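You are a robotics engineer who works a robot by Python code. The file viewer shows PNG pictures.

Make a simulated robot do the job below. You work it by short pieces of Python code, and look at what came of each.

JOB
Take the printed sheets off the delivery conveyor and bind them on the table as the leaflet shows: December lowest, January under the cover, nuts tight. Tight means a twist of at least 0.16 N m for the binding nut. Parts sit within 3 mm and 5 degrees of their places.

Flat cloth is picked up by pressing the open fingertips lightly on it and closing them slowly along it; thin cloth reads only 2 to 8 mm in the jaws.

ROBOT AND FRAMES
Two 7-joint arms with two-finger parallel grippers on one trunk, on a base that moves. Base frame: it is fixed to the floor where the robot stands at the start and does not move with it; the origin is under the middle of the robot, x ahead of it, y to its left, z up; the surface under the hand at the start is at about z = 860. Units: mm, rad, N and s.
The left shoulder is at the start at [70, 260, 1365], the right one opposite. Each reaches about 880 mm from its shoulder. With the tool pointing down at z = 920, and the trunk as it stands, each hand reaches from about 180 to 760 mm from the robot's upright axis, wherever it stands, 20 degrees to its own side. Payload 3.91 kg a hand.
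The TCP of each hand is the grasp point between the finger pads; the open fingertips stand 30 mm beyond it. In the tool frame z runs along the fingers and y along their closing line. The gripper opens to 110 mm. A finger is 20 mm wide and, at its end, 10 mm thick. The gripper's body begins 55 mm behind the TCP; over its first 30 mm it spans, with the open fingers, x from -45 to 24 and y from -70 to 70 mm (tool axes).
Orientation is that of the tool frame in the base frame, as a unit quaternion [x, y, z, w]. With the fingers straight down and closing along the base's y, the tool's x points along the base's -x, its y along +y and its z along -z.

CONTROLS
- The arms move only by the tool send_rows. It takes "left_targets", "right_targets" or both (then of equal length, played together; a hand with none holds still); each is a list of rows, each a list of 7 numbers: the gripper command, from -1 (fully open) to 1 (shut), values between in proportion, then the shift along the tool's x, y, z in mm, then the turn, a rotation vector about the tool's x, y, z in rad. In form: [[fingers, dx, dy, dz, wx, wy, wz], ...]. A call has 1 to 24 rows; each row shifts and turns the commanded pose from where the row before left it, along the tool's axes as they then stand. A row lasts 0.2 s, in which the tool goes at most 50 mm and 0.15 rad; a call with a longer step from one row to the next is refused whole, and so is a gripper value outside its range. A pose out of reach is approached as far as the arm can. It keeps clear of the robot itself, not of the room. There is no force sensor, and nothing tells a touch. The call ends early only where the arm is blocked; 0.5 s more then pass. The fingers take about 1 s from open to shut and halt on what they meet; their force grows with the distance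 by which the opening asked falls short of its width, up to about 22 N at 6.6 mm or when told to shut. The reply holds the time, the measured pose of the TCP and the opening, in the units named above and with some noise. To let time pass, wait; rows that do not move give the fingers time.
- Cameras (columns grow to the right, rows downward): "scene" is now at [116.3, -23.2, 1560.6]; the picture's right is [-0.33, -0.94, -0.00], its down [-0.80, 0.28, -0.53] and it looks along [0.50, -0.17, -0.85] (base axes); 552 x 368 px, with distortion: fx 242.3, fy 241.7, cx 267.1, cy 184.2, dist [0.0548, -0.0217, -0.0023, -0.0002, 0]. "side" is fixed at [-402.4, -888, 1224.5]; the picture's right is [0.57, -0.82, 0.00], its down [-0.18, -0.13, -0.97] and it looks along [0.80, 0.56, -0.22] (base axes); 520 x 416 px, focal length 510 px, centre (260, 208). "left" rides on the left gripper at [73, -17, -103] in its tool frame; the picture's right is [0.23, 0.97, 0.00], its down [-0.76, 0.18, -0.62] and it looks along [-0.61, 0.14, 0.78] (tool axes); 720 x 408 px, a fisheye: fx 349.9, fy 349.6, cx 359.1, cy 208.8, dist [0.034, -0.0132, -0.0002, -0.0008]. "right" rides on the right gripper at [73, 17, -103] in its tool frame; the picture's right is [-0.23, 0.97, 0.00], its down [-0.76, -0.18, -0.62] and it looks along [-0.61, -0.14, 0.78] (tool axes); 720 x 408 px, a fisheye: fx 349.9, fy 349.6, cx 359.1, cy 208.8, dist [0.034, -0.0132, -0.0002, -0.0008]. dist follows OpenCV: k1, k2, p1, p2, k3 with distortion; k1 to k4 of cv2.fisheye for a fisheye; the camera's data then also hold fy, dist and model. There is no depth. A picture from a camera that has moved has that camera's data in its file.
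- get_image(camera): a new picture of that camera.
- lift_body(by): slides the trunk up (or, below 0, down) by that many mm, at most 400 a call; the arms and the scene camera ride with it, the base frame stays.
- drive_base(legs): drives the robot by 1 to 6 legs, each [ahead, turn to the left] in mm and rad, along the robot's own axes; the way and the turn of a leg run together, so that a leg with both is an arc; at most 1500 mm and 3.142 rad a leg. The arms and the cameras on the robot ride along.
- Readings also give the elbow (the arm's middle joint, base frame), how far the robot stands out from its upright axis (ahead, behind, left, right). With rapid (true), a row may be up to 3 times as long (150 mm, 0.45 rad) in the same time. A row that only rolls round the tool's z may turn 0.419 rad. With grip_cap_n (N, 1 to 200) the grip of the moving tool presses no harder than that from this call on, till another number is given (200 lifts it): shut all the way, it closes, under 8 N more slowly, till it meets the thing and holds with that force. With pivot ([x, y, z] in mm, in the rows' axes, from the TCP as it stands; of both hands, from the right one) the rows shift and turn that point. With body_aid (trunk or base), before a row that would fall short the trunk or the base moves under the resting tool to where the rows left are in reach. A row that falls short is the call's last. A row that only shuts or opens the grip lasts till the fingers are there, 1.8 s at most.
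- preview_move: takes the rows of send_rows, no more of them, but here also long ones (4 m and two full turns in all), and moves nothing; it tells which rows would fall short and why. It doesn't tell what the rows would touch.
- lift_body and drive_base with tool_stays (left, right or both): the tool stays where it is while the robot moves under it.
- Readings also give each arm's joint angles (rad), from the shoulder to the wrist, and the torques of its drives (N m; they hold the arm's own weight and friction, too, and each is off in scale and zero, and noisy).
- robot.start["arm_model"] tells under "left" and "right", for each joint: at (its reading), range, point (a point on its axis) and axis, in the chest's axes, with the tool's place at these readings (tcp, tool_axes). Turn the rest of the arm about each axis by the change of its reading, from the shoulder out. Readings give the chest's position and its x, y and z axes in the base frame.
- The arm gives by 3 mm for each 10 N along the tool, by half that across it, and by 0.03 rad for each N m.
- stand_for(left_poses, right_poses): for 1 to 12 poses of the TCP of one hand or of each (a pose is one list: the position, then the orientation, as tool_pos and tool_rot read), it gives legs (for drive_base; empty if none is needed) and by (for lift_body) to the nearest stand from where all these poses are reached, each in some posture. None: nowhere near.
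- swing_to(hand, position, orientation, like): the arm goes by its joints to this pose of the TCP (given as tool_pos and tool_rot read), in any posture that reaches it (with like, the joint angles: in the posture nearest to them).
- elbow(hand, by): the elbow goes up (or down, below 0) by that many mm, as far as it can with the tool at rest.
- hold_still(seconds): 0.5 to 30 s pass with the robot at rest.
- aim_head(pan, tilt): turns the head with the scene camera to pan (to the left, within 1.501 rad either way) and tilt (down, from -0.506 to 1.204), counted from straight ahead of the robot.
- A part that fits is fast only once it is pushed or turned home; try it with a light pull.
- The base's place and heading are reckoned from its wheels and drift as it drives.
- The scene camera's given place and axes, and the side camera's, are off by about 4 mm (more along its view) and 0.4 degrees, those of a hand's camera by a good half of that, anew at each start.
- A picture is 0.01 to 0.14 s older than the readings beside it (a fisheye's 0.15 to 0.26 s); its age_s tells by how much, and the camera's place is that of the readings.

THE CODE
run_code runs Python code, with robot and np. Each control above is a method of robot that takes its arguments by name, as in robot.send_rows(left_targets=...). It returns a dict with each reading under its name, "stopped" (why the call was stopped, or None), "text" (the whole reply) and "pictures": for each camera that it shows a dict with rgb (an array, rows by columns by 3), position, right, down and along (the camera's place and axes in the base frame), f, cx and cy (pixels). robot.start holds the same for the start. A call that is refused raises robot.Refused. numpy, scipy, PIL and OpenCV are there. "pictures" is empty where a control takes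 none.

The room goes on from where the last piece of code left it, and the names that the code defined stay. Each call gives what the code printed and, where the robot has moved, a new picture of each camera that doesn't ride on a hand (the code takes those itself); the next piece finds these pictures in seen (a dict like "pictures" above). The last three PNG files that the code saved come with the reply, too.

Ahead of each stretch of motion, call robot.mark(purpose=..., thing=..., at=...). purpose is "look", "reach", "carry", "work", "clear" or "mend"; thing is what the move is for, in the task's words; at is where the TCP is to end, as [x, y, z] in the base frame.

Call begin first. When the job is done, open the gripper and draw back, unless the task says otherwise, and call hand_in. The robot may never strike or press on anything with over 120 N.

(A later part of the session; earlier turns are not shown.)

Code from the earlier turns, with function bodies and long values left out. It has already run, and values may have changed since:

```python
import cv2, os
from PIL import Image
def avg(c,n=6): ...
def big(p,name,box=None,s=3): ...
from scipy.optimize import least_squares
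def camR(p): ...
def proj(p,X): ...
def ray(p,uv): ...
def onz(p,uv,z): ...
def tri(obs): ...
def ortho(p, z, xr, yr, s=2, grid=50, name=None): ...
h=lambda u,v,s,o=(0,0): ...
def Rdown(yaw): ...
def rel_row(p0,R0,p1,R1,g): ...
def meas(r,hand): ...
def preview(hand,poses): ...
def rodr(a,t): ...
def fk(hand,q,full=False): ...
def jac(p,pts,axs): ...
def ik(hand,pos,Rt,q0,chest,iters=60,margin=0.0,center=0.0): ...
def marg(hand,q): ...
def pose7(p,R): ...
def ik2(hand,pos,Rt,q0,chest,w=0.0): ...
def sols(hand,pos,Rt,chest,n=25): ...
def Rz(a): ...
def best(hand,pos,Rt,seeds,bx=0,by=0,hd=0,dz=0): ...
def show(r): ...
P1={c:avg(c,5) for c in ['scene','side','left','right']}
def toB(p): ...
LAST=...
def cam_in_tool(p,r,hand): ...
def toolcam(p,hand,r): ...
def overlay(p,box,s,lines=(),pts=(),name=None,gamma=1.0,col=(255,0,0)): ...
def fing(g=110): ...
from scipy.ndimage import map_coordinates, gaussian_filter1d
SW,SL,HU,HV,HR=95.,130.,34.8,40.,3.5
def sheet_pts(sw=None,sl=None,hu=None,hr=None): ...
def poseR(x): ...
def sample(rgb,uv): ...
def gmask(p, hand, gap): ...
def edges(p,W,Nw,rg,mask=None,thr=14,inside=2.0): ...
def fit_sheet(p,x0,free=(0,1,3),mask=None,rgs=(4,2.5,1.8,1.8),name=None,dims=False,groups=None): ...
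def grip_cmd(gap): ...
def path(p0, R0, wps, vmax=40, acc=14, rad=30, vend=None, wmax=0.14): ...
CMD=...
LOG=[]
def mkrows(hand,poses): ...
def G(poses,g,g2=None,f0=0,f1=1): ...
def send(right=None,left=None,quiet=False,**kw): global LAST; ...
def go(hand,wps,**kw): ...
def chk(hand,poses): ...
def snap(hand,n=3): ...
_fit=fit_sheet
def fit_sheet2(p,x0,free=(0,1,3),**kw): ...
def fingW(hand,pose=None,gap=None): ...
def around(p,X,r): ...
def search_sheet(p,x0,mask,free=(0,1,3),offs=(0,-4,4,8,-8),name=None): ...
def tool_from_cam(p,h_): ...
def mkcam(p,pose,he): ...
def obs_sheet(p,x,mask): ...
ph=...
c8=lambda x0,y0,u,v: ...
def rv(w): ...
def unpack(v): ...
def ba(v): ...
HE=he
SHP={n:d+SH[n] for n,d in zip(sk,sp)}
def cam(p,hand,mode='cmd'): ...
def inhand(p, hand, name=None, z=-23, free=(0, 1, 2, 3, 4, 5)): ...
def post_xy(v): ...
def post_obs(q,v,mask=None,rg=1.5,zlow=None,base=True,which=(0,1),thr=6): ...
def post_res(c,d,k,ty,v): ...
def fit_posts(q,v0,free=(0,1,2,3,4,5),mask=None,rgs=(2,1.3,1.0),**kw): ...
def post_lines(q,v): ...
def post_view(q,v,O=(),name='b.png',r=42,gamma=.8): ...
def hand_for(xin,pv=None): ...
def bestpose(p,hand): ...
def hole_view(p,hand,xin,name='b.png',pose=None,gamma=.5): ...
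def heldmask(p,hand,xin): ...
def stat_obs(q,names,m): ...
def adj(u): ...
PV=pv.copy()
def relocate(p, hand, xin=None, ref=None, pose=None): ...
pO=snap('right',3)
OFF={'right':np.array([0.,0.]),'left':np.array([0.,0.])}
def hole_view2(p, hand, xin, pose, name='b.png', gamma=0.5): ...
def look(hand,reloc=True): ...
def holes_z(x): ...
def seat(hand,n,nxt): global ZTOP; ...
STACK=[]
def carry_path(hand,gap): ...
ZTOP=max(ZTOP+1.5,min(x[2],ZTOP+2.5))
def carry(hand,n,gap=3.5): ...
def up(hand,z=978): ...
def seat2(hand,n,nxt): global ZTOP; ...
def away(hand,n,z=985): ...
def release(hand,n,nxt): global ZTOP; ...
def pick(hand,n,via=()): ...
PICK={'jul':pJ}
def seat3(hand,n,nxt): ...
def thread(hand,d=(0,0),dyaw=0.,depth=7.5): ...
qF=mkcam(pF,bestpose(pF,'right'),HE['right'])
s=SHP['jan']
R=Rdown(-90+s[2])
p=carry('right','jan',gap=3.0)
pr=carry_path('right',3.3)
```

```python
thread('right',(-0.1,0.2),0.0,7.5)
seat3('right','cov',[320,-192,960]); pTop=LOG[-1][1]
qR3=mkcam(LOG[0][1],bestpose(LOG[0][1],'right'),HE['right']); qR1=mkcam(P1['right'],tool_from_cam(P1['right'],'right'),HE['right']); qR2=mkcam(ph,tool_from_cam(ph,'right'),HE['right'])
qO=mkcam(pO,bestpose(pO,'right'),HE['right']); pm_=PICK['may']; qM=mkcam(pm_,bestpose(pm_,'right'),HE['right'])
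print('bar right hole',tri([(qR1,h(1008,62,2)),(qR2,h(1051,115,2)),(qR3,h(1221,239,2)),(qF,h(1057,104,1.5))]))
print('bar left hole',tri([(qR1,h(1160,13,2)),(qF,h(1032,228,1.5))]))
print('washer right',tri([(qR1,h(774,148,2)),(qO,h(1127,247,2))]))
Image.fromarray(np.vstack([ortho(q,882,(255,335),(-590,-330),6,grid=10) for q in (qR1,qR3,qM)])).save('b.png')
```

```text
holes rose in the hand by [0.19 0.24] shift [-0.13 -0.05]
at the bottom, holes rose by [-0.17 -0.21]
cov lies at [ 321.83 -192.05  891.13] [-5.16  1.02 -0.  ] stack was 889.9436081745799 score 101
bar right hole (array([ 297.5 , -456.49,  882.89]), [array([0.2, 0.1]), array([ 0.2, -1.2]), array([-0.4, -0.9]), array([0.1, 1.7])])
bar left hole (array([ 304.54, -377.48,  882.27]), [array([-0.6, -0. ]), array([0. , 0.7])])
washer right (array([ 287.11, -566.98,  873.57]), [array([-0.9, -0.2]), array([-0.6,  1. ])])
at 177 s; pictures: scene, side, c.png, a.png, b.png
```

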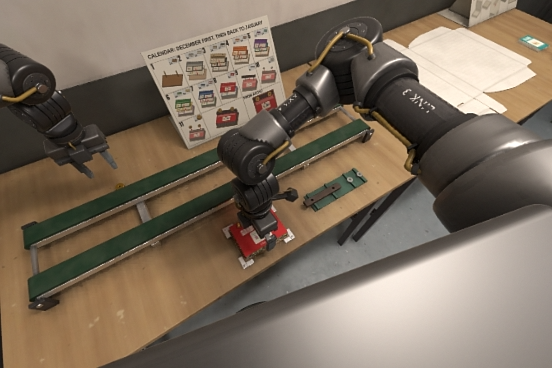

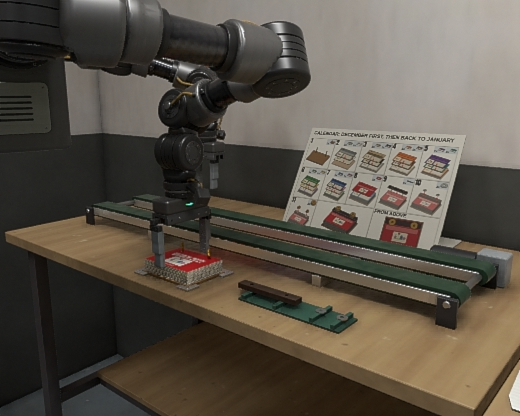

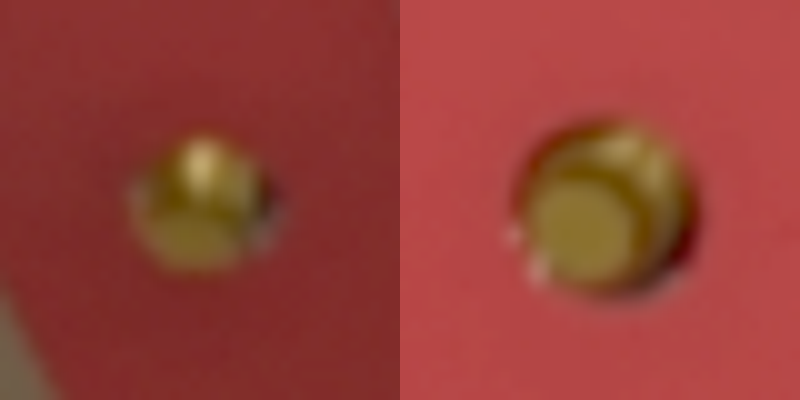

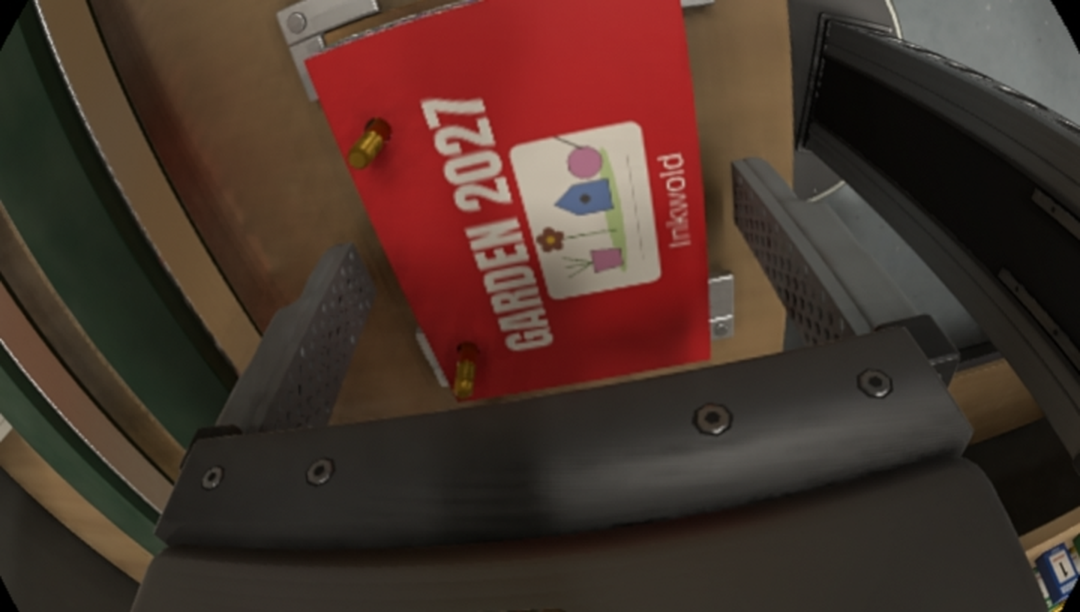

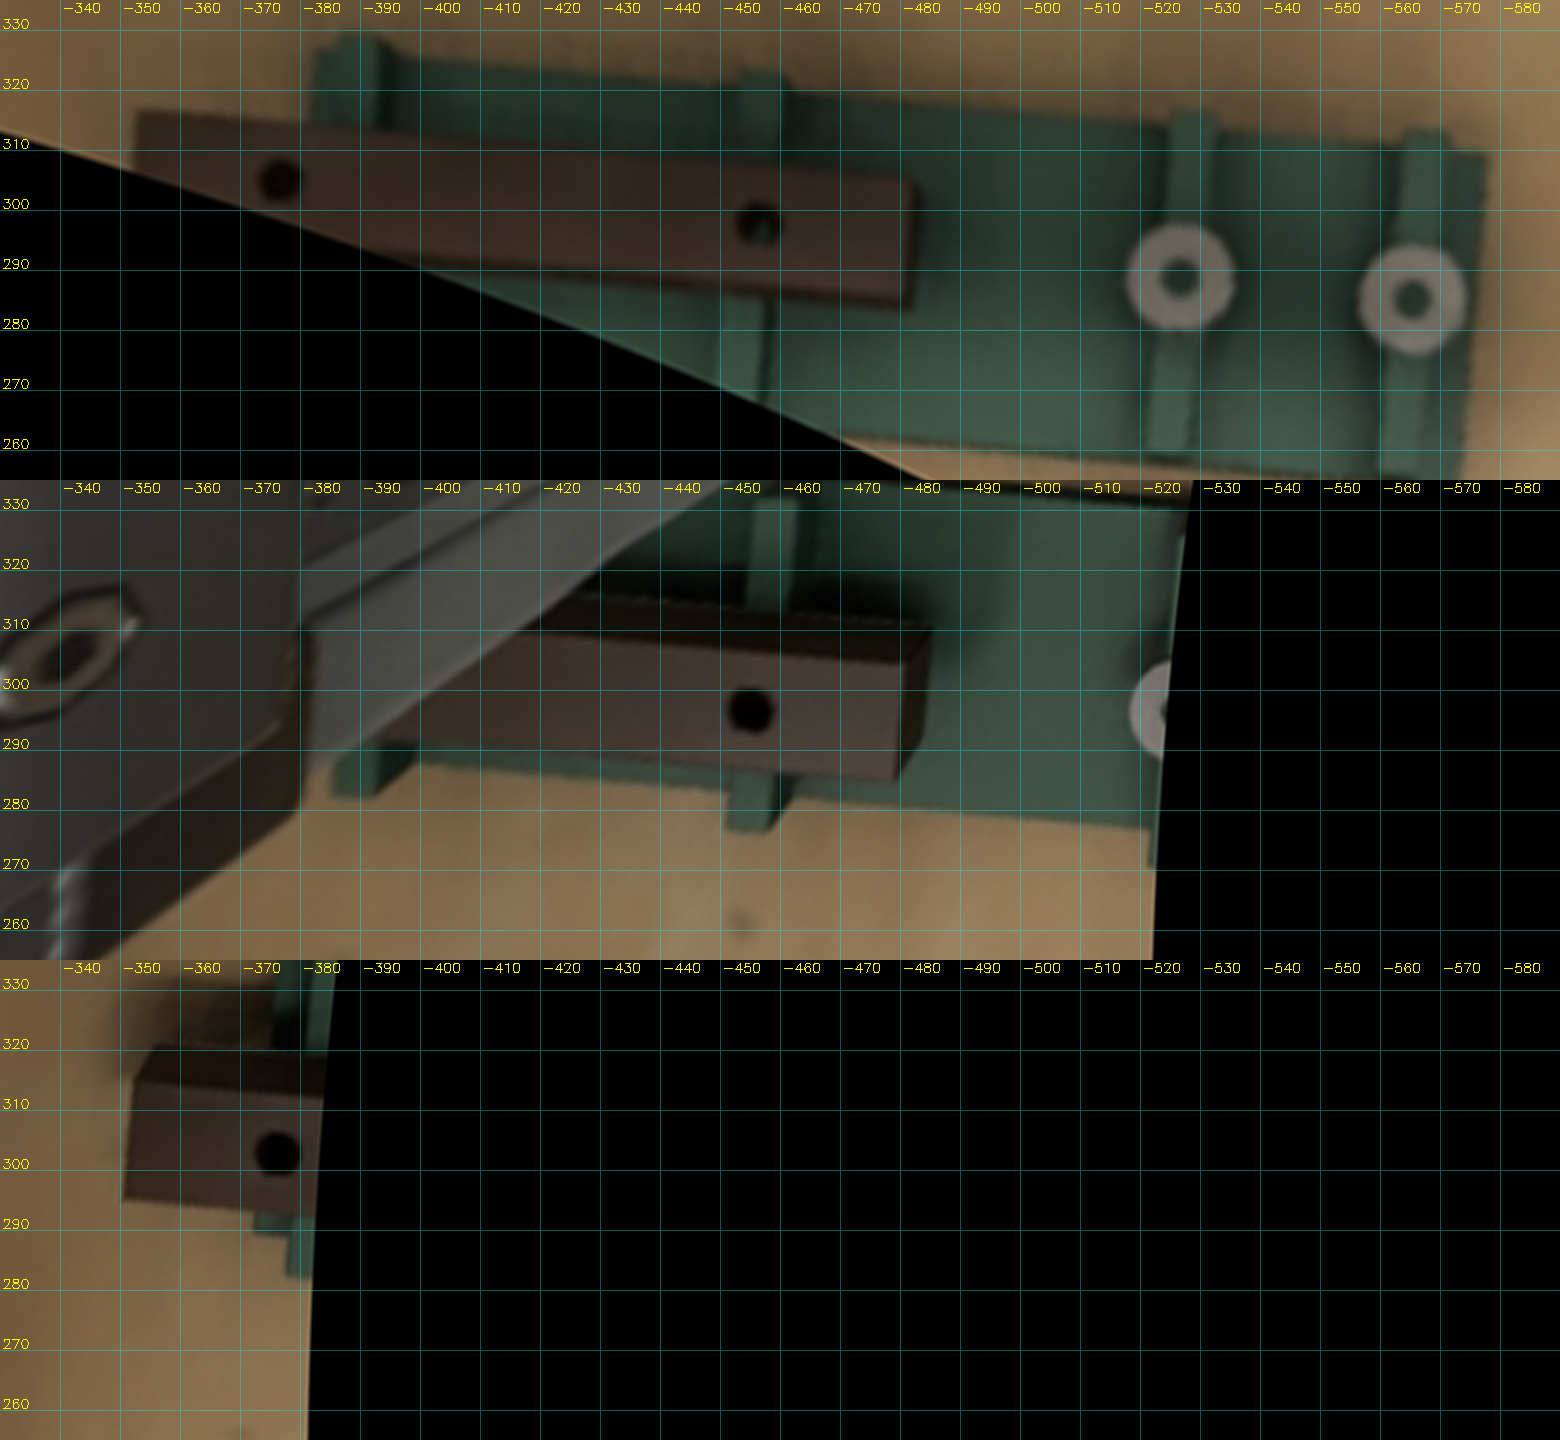

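```python
Rbar=Rdown(-95.2); BAR=np.array([301,-416.5])
robot.mark(purpose='reach',thing='binding bar',at=[301,-416.5,903.5])
pr=go('right',[up('right',965),([*BAR,965],Rbar,25),([*BAR,903.5],Rbar)],vmax=38,acc=11,vend=4)
send(right=G(pr,-1,grip_cmd(42),0.3,0.65))
pB0=snap('right',3); q=mkcam(pB0,(np.zeros(3),Rdown(-90)),HE['right'])
big(pB0,'a.png',None,2); ortho(q,-21,(-50,50),(-80,80),8,grid=10,name='b.png');
```

```text
right t=180.1 pos [ 301.9 -416.3  902.2] err [ 0.9  0.2 -1.3] rot(mrad) [ 0.13  2.82 -1.18] gap 42.0 q [ 1.54  0.74 -2.16  2.02 -1.02 -0.27  0.98] chest z 1319.9
at 180 s; pictures: scene, side, a.png, b.png
```

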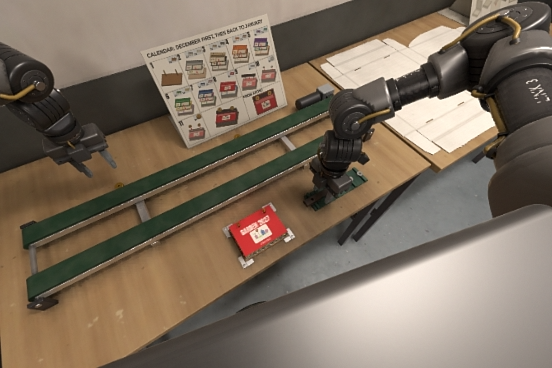

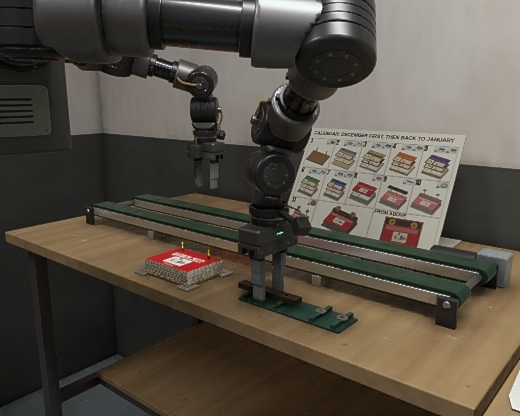

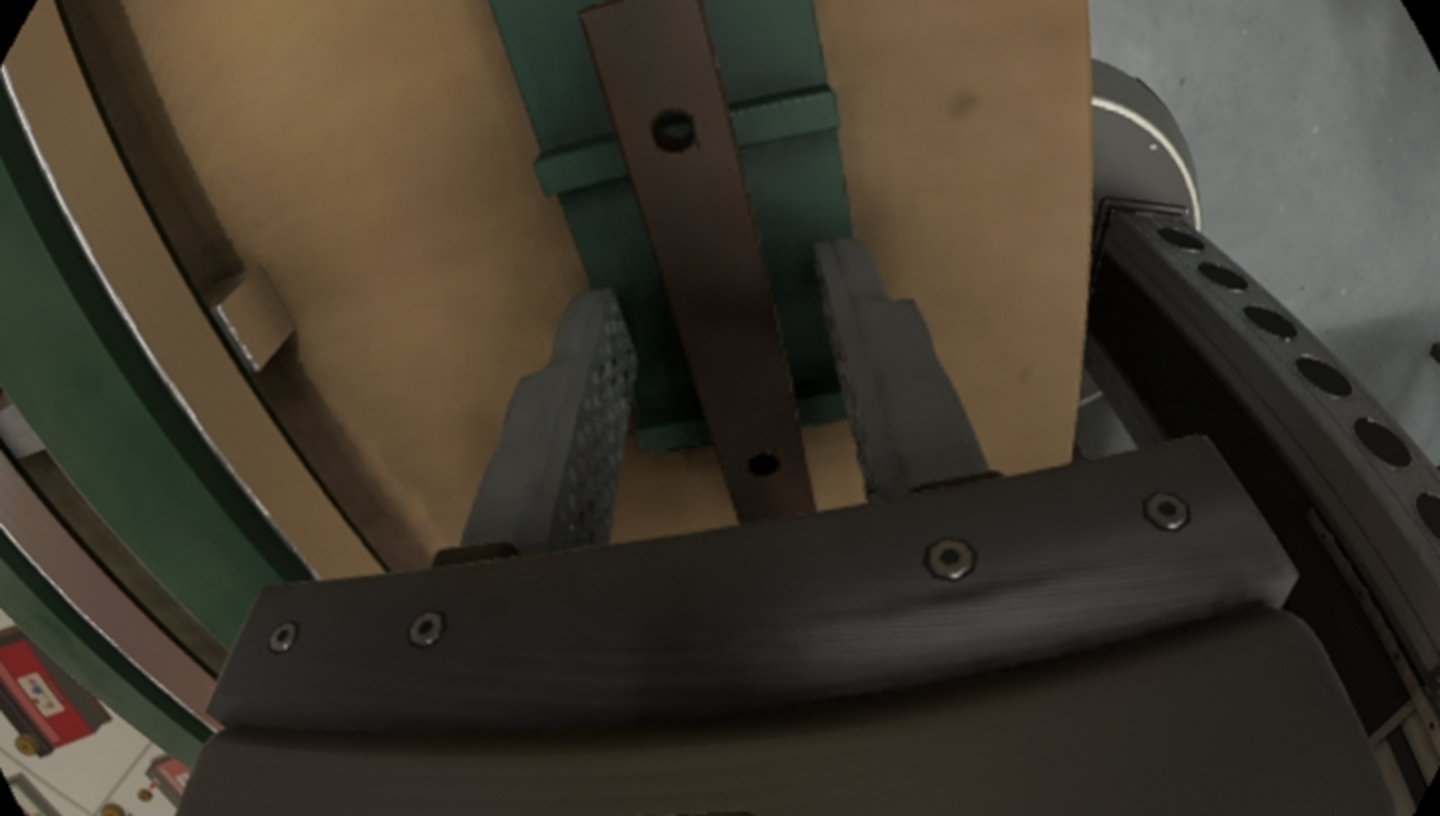

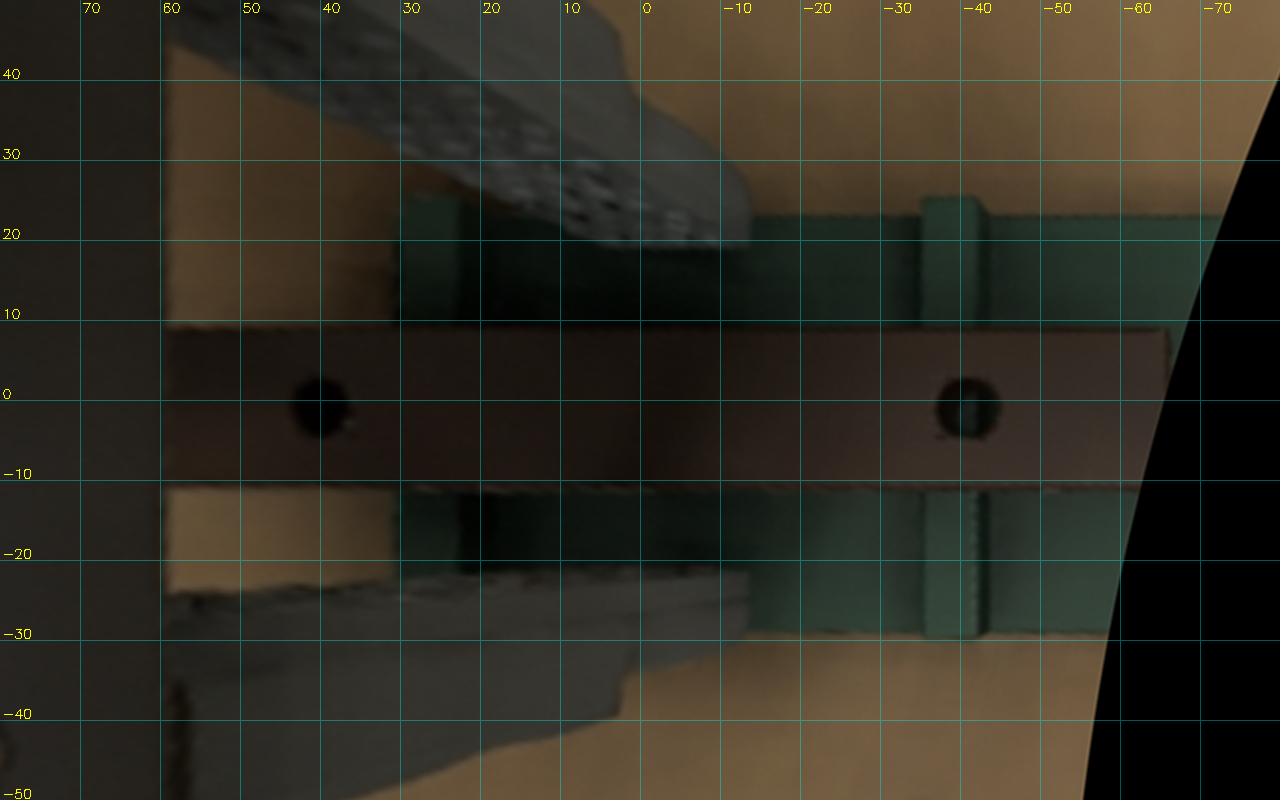

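```python
send(right=[(*CMD['right'],1.0)],grip_cap_n=20)
pB1=snap('right',4)
def bright(p,gm=0.6): q=dict(p); q['rgb']=(255*(p['rgb']/255.)**gm).astype(np.uint8); return q
def fit_model(q,X,N,x0,free,mask=None,rgs=(2.2,1.5,1.2),thr=5):
    x=np.array(x0,float); free=list(free)
    for rg in rgs:
        R=poseR(x); W=X@R.T+x[:3]; Nw=N@R.T; off,ok=edges(q,W,Nw,rg,mask,thr=thr); D_=W+off[:,None]*Nw-q['position']
        def res(v):
            y=x.copy(); y[free]=v; R=poseR(y); n=R[:,2]; pl=(y[:3]+X[:,2:]*n-q['position'])@n
            Q=(q['position']+D_*(pl/(D_@n))[:,None]-y[:3])@R; return ((Q-X)*N).sum(1)[ok]
        s=least_squares(res,x[free],loss='cauchy',f_scale=0.25,x_scale='jac'); x[free]=s.x
    return x,int(ok.sum()),round(float(np.median(np.abs(s.fun))),2)
def ring(c,r,n=24,sg=1):
    a=np.arange(n)*2*np.pi/n; d=np.c_[np.cos(a),np.sin(a),0*a]; return np.array(c)+r*d,sg*d
def cat(*m): return np.vstack([a for a,b in m]),np.vstack([b for a,b in m])
BARM=cat(ring((0,40,0),3.75,sg=-1),ring((0,-40,0),3.85,sg=-1),(np.array([(s_*10,v,0) for s_ in(1,-1) for v in np.r_[-60:-20:3.,44:57:3.]]),np.array([(s_,0,0) for s_ in(1,-1) for v in np.r_[-60:-20:3.,44:57:3.]],float)))
def bar_inhand(p):
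    q=bright(mkcam(p,(np.zeros(3),Rdown(-90)),HE['right'])); return fit_model(q,*BARM,[0,-1,-19.5,0,0,0],(0,1,2,3),gmask(p,'right',20))
xb,n_,mad=bar_inhand(pB1); print(pB1['gap'],xb[:3],np.degrees(xb[3]),n_,mad)
q=bright(mkcam(pB1,(np.zeros(3),Rdown(-90)),HE['right'])); a=np.linspace(0,2*np.pi,25)
ls=[np.c_[3.75*np.cos(a),s_*40+3.75*np.sin(a),0*a]@poseR(xb).T+xb[:3] for s_ in(1,-1)]
overlay(q,(260,0,460,280),3.3,ls,name='a.png',col=(0,255,0))
# posts against the cover
qT=mkcam(pTop,bestpose(pTop,'right'),HE['right']); xc,info=_fit(qT,np.r_[STACK[-1][2][:4],0,0],free=(0,1,2,3),mask=gmask(pTop,'right',110),rgs=(1.8,1.5)); print('cover',xc[:3],np.degrees(xc[3]),info)
v0=PV.copy(); v0[:2]=xc[:2]+(Rz(xc[3])@[HU,0,0])[:2]; v0[4]=xc[2]; v0[5]=2.85
vT,O,mad=fit_posts(qT,v0,free=(0,1,2,3),mask=gmask(pTop,'right',110),zlow=899,base=False,rgs=(1.8,1.2,1.0)); print(vT,np.degrees(vT[2]),mad,'posts - holes',vT[:2]-v0[:2]); post_view(qT,vT,O,r=28)
```

```text
right t=181.1 pos [ 302.4 -415.1  904.3] err [1.4 1.4 0.8] rot(mrad) [ 0.13  2.82 -1.18] gap 18.9 q [ 1.54  0.74 -2.15  2.02 -1.02 -0.27  0.98] chest z 1319.9
18.9 [ -0.07  -0.43 -20.5 ] 0.047811252345815416 71 0.27
cover [ 321.59 -192.07  890.82] -5.157870498822969 T:31/-0.01 B:28/0.01 L:0/0.00 R:10/-0.27 l:14/-0.19 r:23/-0.09 mad 0.09 holeoff [0.28 0.27] [0.2  0.01]
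[ 355.37 -195.59   -0.1   914.49  890.82    2.85] -5.96290755885679 0.09140697435742196 posts - holes [-0.87 -0.39]
at 181 s; pictures: scene, side, a.png, b.png
```

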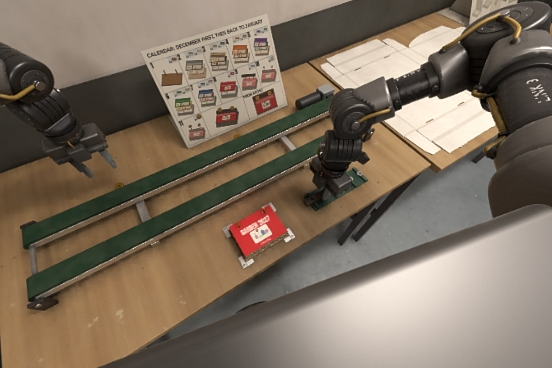

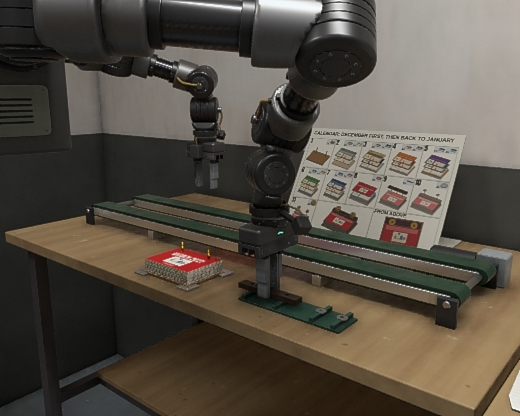

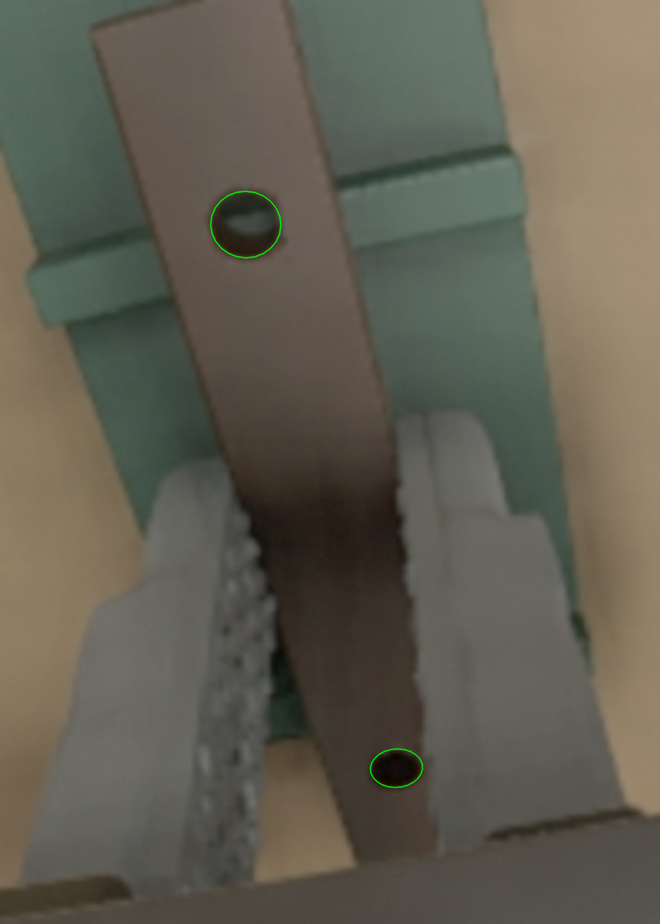

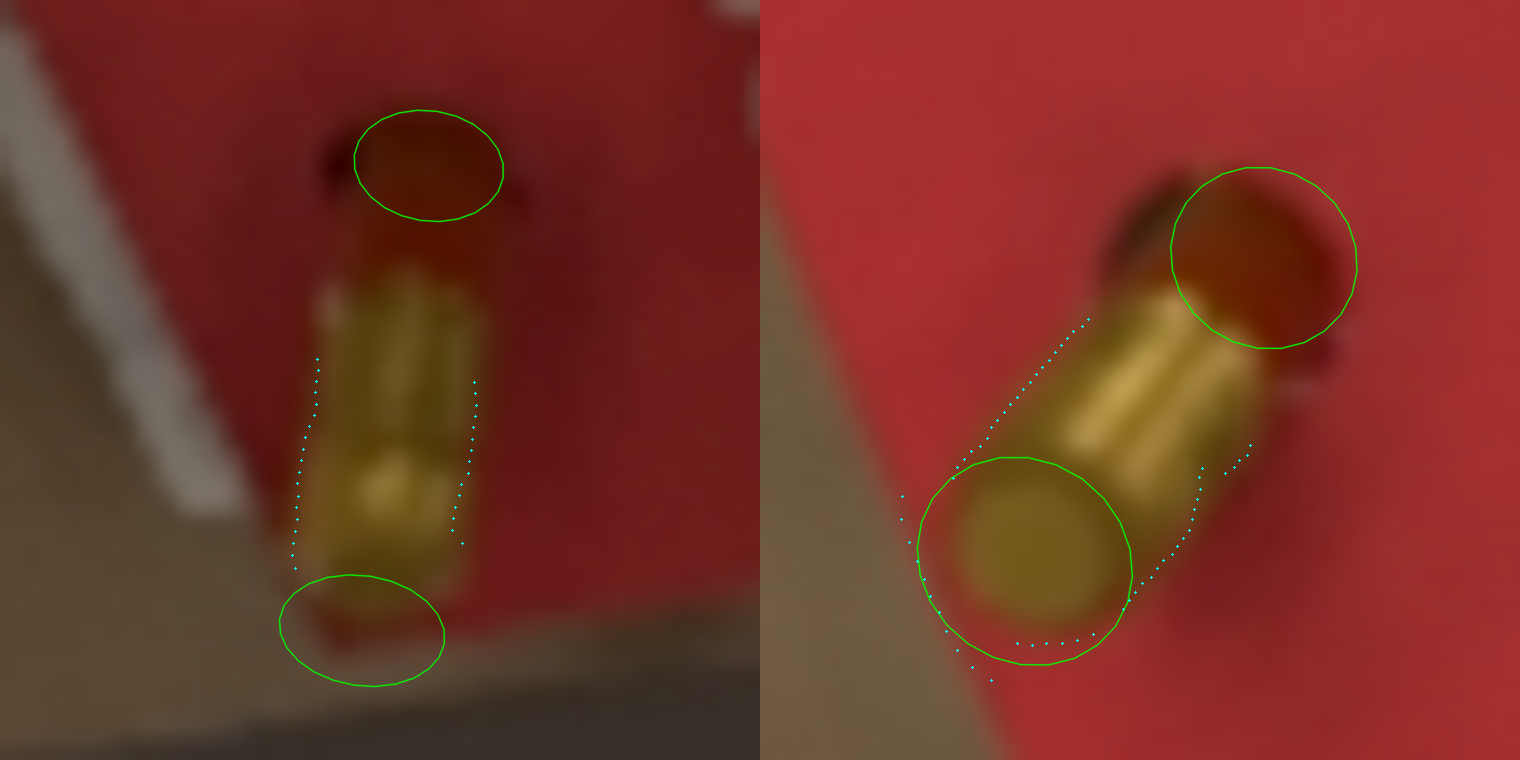

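```python
bs_=[around(qT,np.r_[c,(vT[3]+vT[4])/2],28) for c in post_xy(vT)]; sc_=760/56
tops=[h(380,590,sc_,bs_[0][:2]),h(273,550,sc_,bs_[1][:2])]
for zt in (911.4,912.4,913.4):
    A=np.array([onz(qT,u_,zt) for u_ in tops]); print(zt,A[:,:2].ravel(),np.linalg.norm(A[0]-A[1]),'in cover frame',((A-xc[:3])@Rz(xc[3])).ravel())
BAROFF=np.array([-0.1,-0.1]); yaw=PV[2]+0.002-xb[3]; xy=PV[:2]-(Rz(yaw)@xb[:3])[:2]+BAROFF; Rp=Rdown(-90+np.degrees(yaw))
robot.mark(purpose='carry',thing='binding bar',at=[float(xy[0]),float(xy[1]),922.5])
t,R=CMD['right']; pr=go('right',[([t[0],t[1],972],R,30),([*xy,972],Rp,14),([*xy,945.5],Rp)],vmax=36,acc=10,vend=3.5)
send(right=G(pr+pr[-1:],1.0))
pB2=snap('right',6); xb,n_,mad=bar_inhand(pB2); print(xb[:3],np.degrees(xb[3]),n_,mad); big(bright(pB2,.7),'a.png',None,2)
```

```text
911.4 [ 359.75 -154.53  352.32 -234.8 ] 80.61464022651784 in cover frame [ 34.63  40.82  20.58  34.45 -39.79  20.58]
912.4 [ 359.2  -155.49  351.84 -235.05] 79.89194514178872 in cover frame [ 34.18  39.81  21.58  34.   -40.08  21.58]
913.4 [ 358.66 -156.46  351.36 -235.29] 79.16925005705957 in cover frame [ 33.72  38.8   22.58  33.54 -40.37  22.58]
right t=184.7 pos [ 355.7 -195.1  944.9] err [ 0.33 -0.18 -0.6 ] rot(mrad) [0.13 2.82 2.04] gap 18.9 q [ 1.55  0.14 -2.01  1.97 -1.16 -0.19  1.58] chest z 1330.0
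[ -0.24  -0.72 -19.69] 0.1141620453622732 70 0.1
at 185 s; pictures: scene, side, a.png
```

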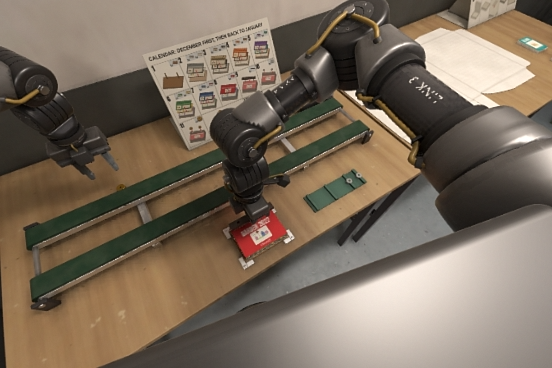

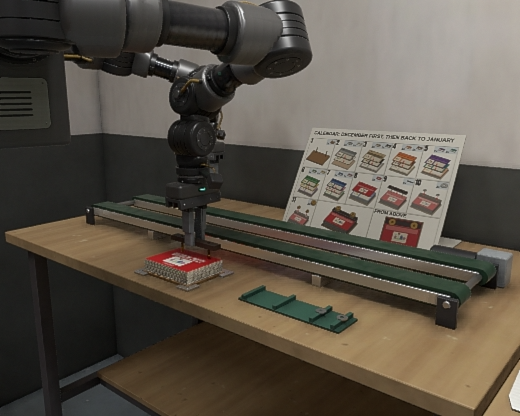

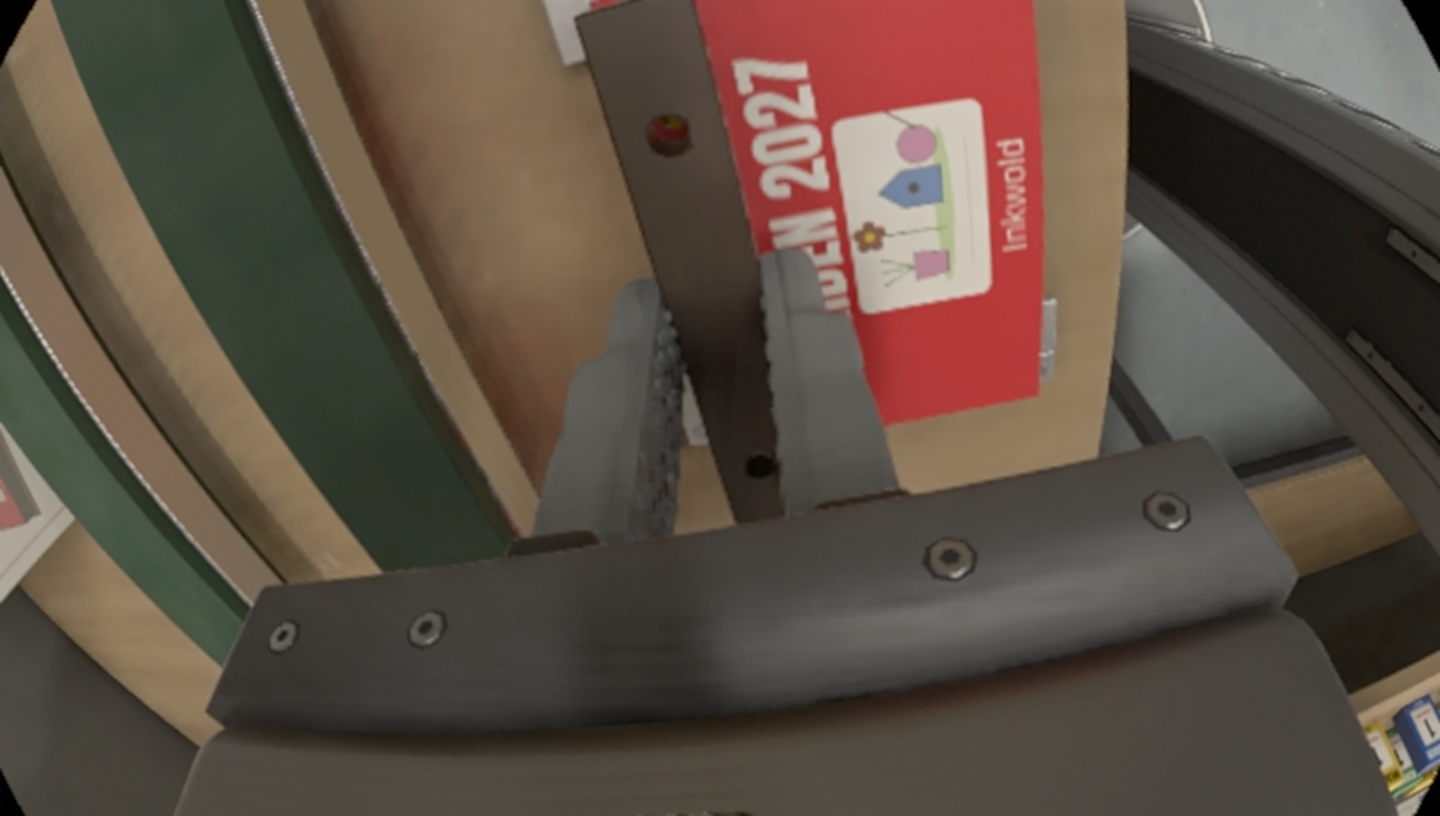

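```python
PC=np.array([[34.15,39.95,21.5],[34.05,-40.05,21.5]])   # post tops in the cover's frame
def feat(rgb,sg): f=rgb.astype(np.float32); return cv2.GaussianBlur(f[...,1]/(f[...,0]+10),(0,0),sg)
def samp1(im,uv): return map_coordinates(im,[uv[:,1],uv[:,0]],order=1,mode='nearest')
U,V=np.meshgrid(np.arange(-45,20,.6),np.arange(-55,55,.6)); TP=np.c_[U.ravel(),V.ravel(),0*U.ravel()]
uvT=proj(qT,TP@poseR(xc).T+xc[:3]); mT=gmask(pTop,'right',110); okT=(uvT[:,1]>3)&(mT[np.clip(uvT[:,1],0,407).astype(int),uvT[:,0].astype(int)]==0); TP=TP[okT]; uvT=uvT[okT]
gT=cv2.GaussianBlur(np.hypot(*np.gradient(feat(pTop['rgb'],1.0))),(0,0),1.5); kp=samp1(gT,uvT)>0.015; TP=TP[kp]; uvT=uvT[kp]; print(len(TP))
def find_cover(q,mask,x0=None,umax=20):
    x=np.array(xc if x0 is None else x0,float)
    for sg in (3,1.6,0.9):
        T=samp1(feat(pTop['rgb'],sg*1.15),uvT); I=feat(q['rgb'],sg); uv=proj(q,TP@poseR(x).T+x[:3])
        md=cv2.dilate(mask,np.ones((int(4*sg)+1,)*2,np.uint8)); ok=(uv[:,1]>4)&(uv[:,1]<403)&(uv[:,0]>4)&(uv[:,0]<715)&(TP[:,0]<umax); ok[ok]&=md[uv[ok,1].astype(int),uv[ok,0].astype(int)]==0
        def res(v):
            y=np.r_[v[:4],0,0]; return np.r_[(samp1(I,proj(q,TP[ok]@poseR(y).T+y[:3]))*v[4]+v[5]-T[ok]),(v[2]-xc[2])*0.02]
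        s=least_squares(res,np.r_[x[:4],1,0],loss='soft_l1',f_scale=0.05,x_scale=[1,1,1,.01,.1,.1],diff_step=None); x[:4]=s.x[:4]
    print('cover',x[:3],round(np.degrees(x[3]),2),'n',ok.sum(),'rms',round(float(np.sqrt(np.mean(s.fun**2))),3)); return x
def boxmask(p,hand,lo,hi,m):
    q=mkcam(p,(np.zeros(3),Rdown(-90)),HE[hand]); B=np.array([(a,b,c) for a in(lo[0],hi[0]) for b in np.linspace(lo[1],hi[1],9) for c in (lo[2],hi[2])])
    cv2.fillConvexPoly(m,cv2.convexHull(proj(q,B).astype(np.int32)),1); return m
def bar_look(p,xb):
    c=bestpose(p,'right'); q=mkcam(p,c,HE['right']); Hr=c[1]@Rdown(-90).T
    x=find_cover(q,boxmask(p,'right',(-11,-66,-30),(11,66,-19),gmask(p,'right',20))); PT=PC@poseR(x).T+x[:3]; a=np.linspace(0,2*np.pi,25)
    for k,s_ in enumerate((1,-1)):
        hb=c[0]+Hr@(poseR(xb)@[0,s_*40,-10]+xb[:3]); print('post - hole bottom',PT[k]-hb)
    circ=lambda c_,r: np.c_[c_[0]+r*np.cos(a),c_[1]+r*np.sin(a),0*a+c_[2]]
    b=around(q,hb,16); Image.fromarray(np.hstack([overlay(q,b,18,gamma=.5),overlay(q,b,18,[circ(PT[1],2.1),circ(hb,3.75)],gamma=.5,col=(0,255,0))])).save('b.png')
bar_look(pB2,xb)
```

```text
7941
cover [ 320.6  -192.9   890.45] -5.15 n 5787 rms 0.017
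post - hole bottom [-0.18 -0.23 -3.43]
post - hole bottom [-0.37 -0.21 -3.36]
at 185 s; pictures: b.png
```

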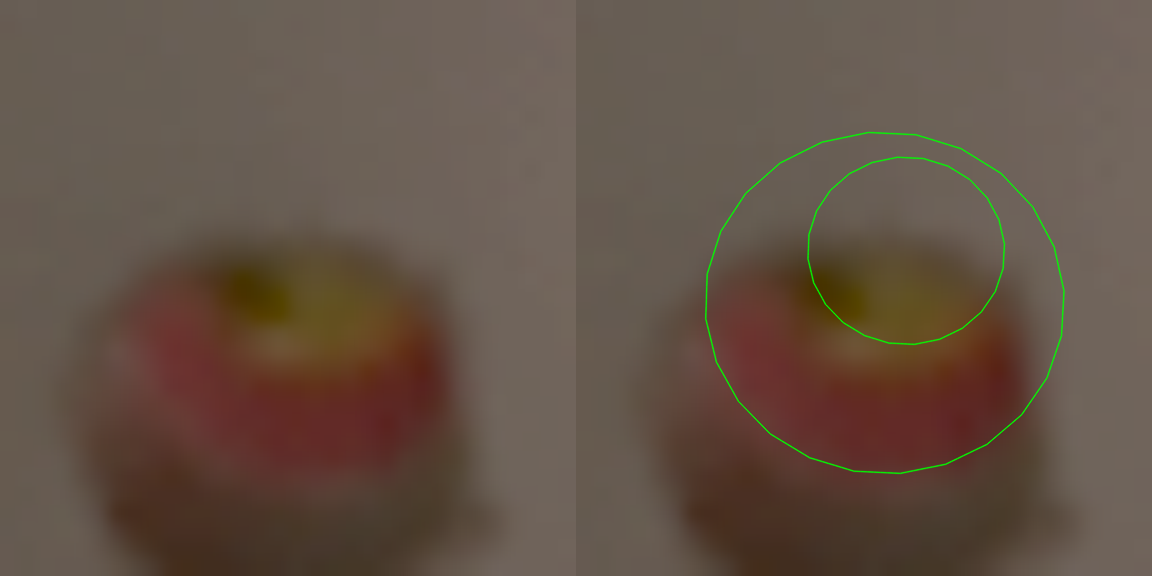

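```python
t,R=CMD['right']; t2=t+[-0.3,-0.1,0]
send(right=[(t2-[0,0,z],R,1.0) for z in (1,3,5.5,8)],quiet=True)
p=snap('right',3); x2,n_,mad=bar_inhand(p); print(x2[:3]-xb[:3],LAST['right_tool_pos'],CMD['right'][0]); bar_look(p,x2)
assert abs(x2[2]-xb[2])<1.5 and LAST['right_tool_pos'][2]-CMD['right'][0][2]<2
send(right=G(go('right',[(t2-[0,0,24.0],R)],vmax=6,acc=3,vend=2),1.0))
p=snap('right',3); x2,n_,mad=bar_inhand(p); print(x2[:3]-xb[:3]); bar_look(p,x2); big(bright(p,.7),'a.png',None,2); big(avg('side',4),'c.png',(130,215,250,305),10)
```

```text
[ 0.03  0.1  -0.14] [354.7, -193.6, 935.9] [ 355.07 -195.02  937.5 ]
cover [ 320.55 -191.63  889.45] -5.17 n 5567 rms 0.016
post - hole bottom [0.24 0.01 4.24]
post - hole bottom [0.11 0.02 4.34]
right t=187.2 pos [ 355.5 -196.6  929.2] err [ 0.43 -1.58  7.7 ] rot(mrad) [1.48 1.35 2.04] gap 19.2 q [ 1.51  0.14 -2.03  1.94 -1.15 -0.22  1.54] chest z 1329.3
[0.17 0.04 1.07]
cover [ 321.07 -192.45  890.53] -5.2 n 5373 rms 0.016
post - hole bottom [-0.53  0.88 11.56]
post - hole bottom [-0.16  0.84 11.69]
at 187 s; pictures: scene, side, b.png, a.png, c.png
```

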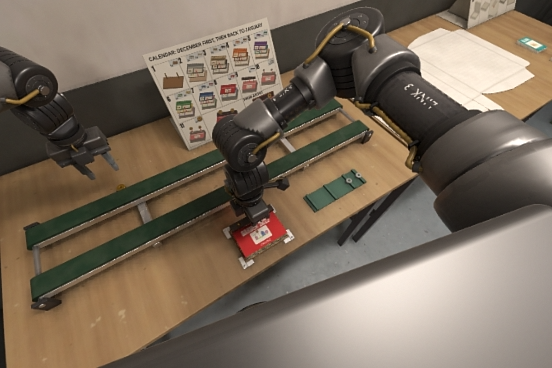

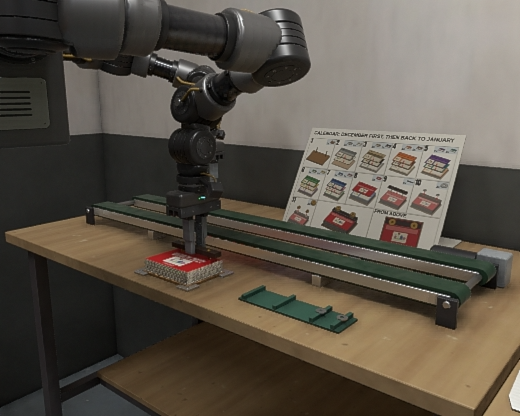

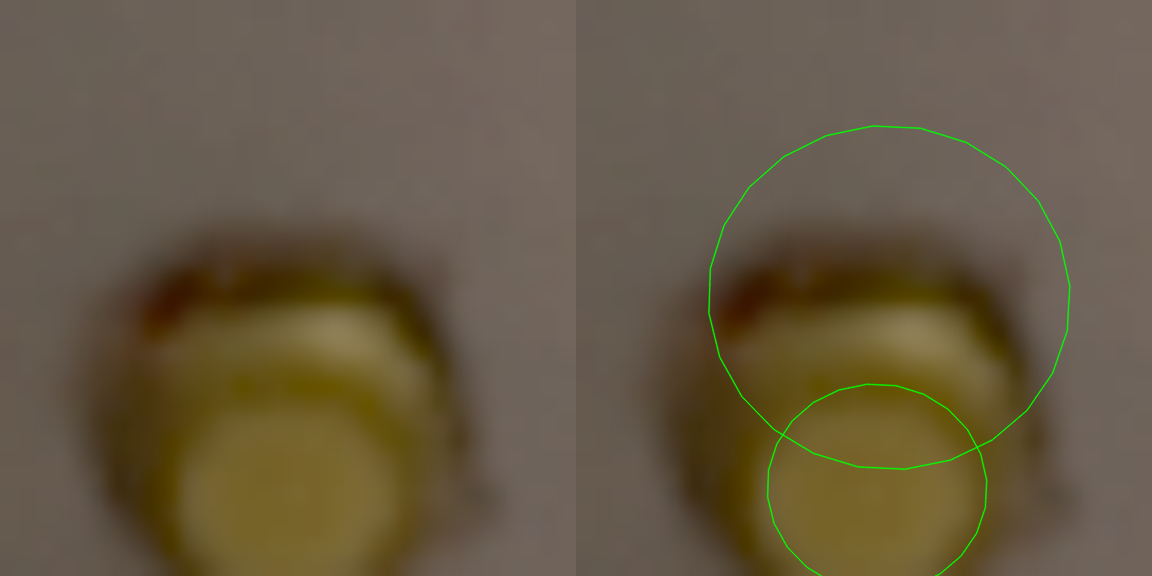

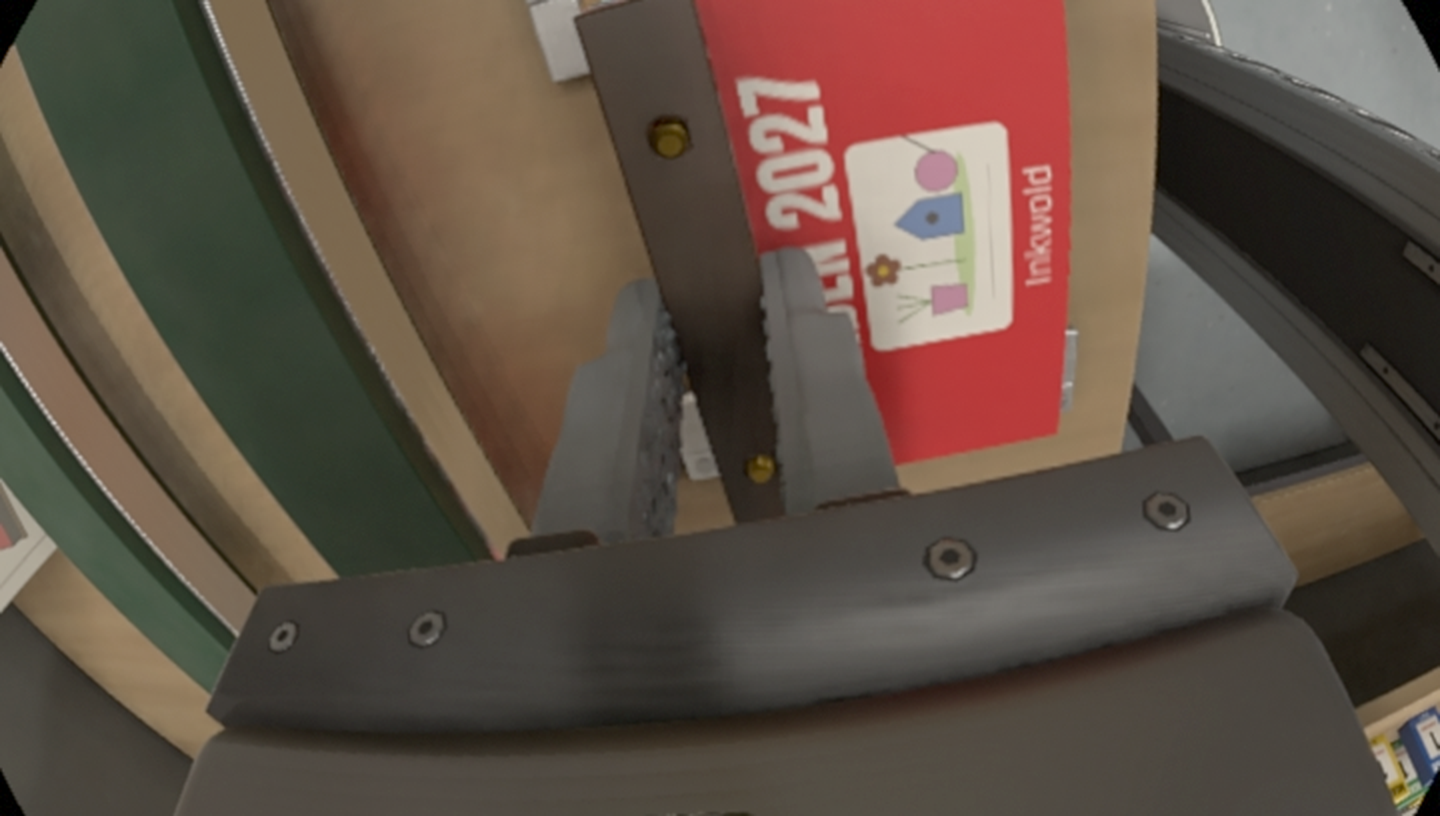

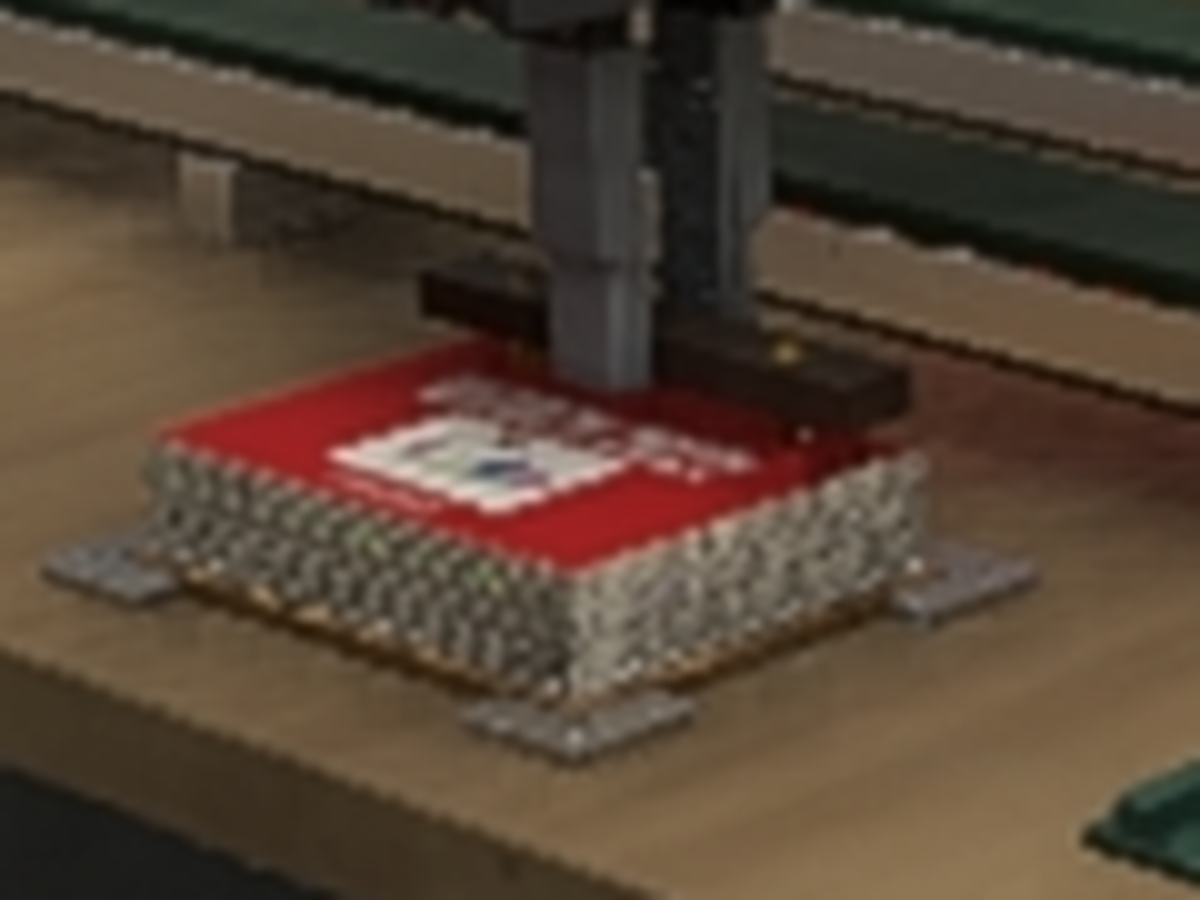

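```python
robot.mark(purpose='mend',thing='binding bar, stuck on the posts',at=[355.1,-195,922.5])
t,R=CMD['right']
send(right=[(t+[0,0,z],R,1.0) for z in (4,8.5,8.5)])
p=snap('right',4); x2,n_,mad=bar_inhand(p); print(x2[:3],np.degrees(x2[3])); bar_look(p,x2)
q=bright(mkcam(p,(np.zeros(3),Rdown(-90)),HE['right'])); x3=fit_model(q,*BARM,x2,(0,1,2,3,5),gmask(p,'right',20)); print(x3[0][:3],np.degrees(x3[0][3:]),x3[1:])
Image.fromarray(np.hstack([overlay(q,around(q,poseR(x2)@[0,s_*40,0]+x2[:3],16),18) for s_ in (1,-1)])).save('c.png')
```

```text
right t=188.2 pos [ 357.1 -195.9  931.3] err [ 2.03 -0.88  1.3 ] rot(mrad) [0.13 2.82 2.04] gap 18.8 q [ 1.51  0.14 -2.02  1.94 -1.15 -0.21  1.55] chest z 1328.7
[ -0.2   -0.8  -17.92] -0.08266335675119214
cover [ 321.57 -192.49  891.67] -5.17 n 5422 rms 0.016
post - hole bottom [-0.68  0.89 10.17]
post - hole bottom [-0.63  0.89 10.24]
[ -0.23  -0.94 -17.56] [-0.17  0.   -0.45] (70, 0.1)
at 188 s; pictures: scene, side, b.png, c.png
```

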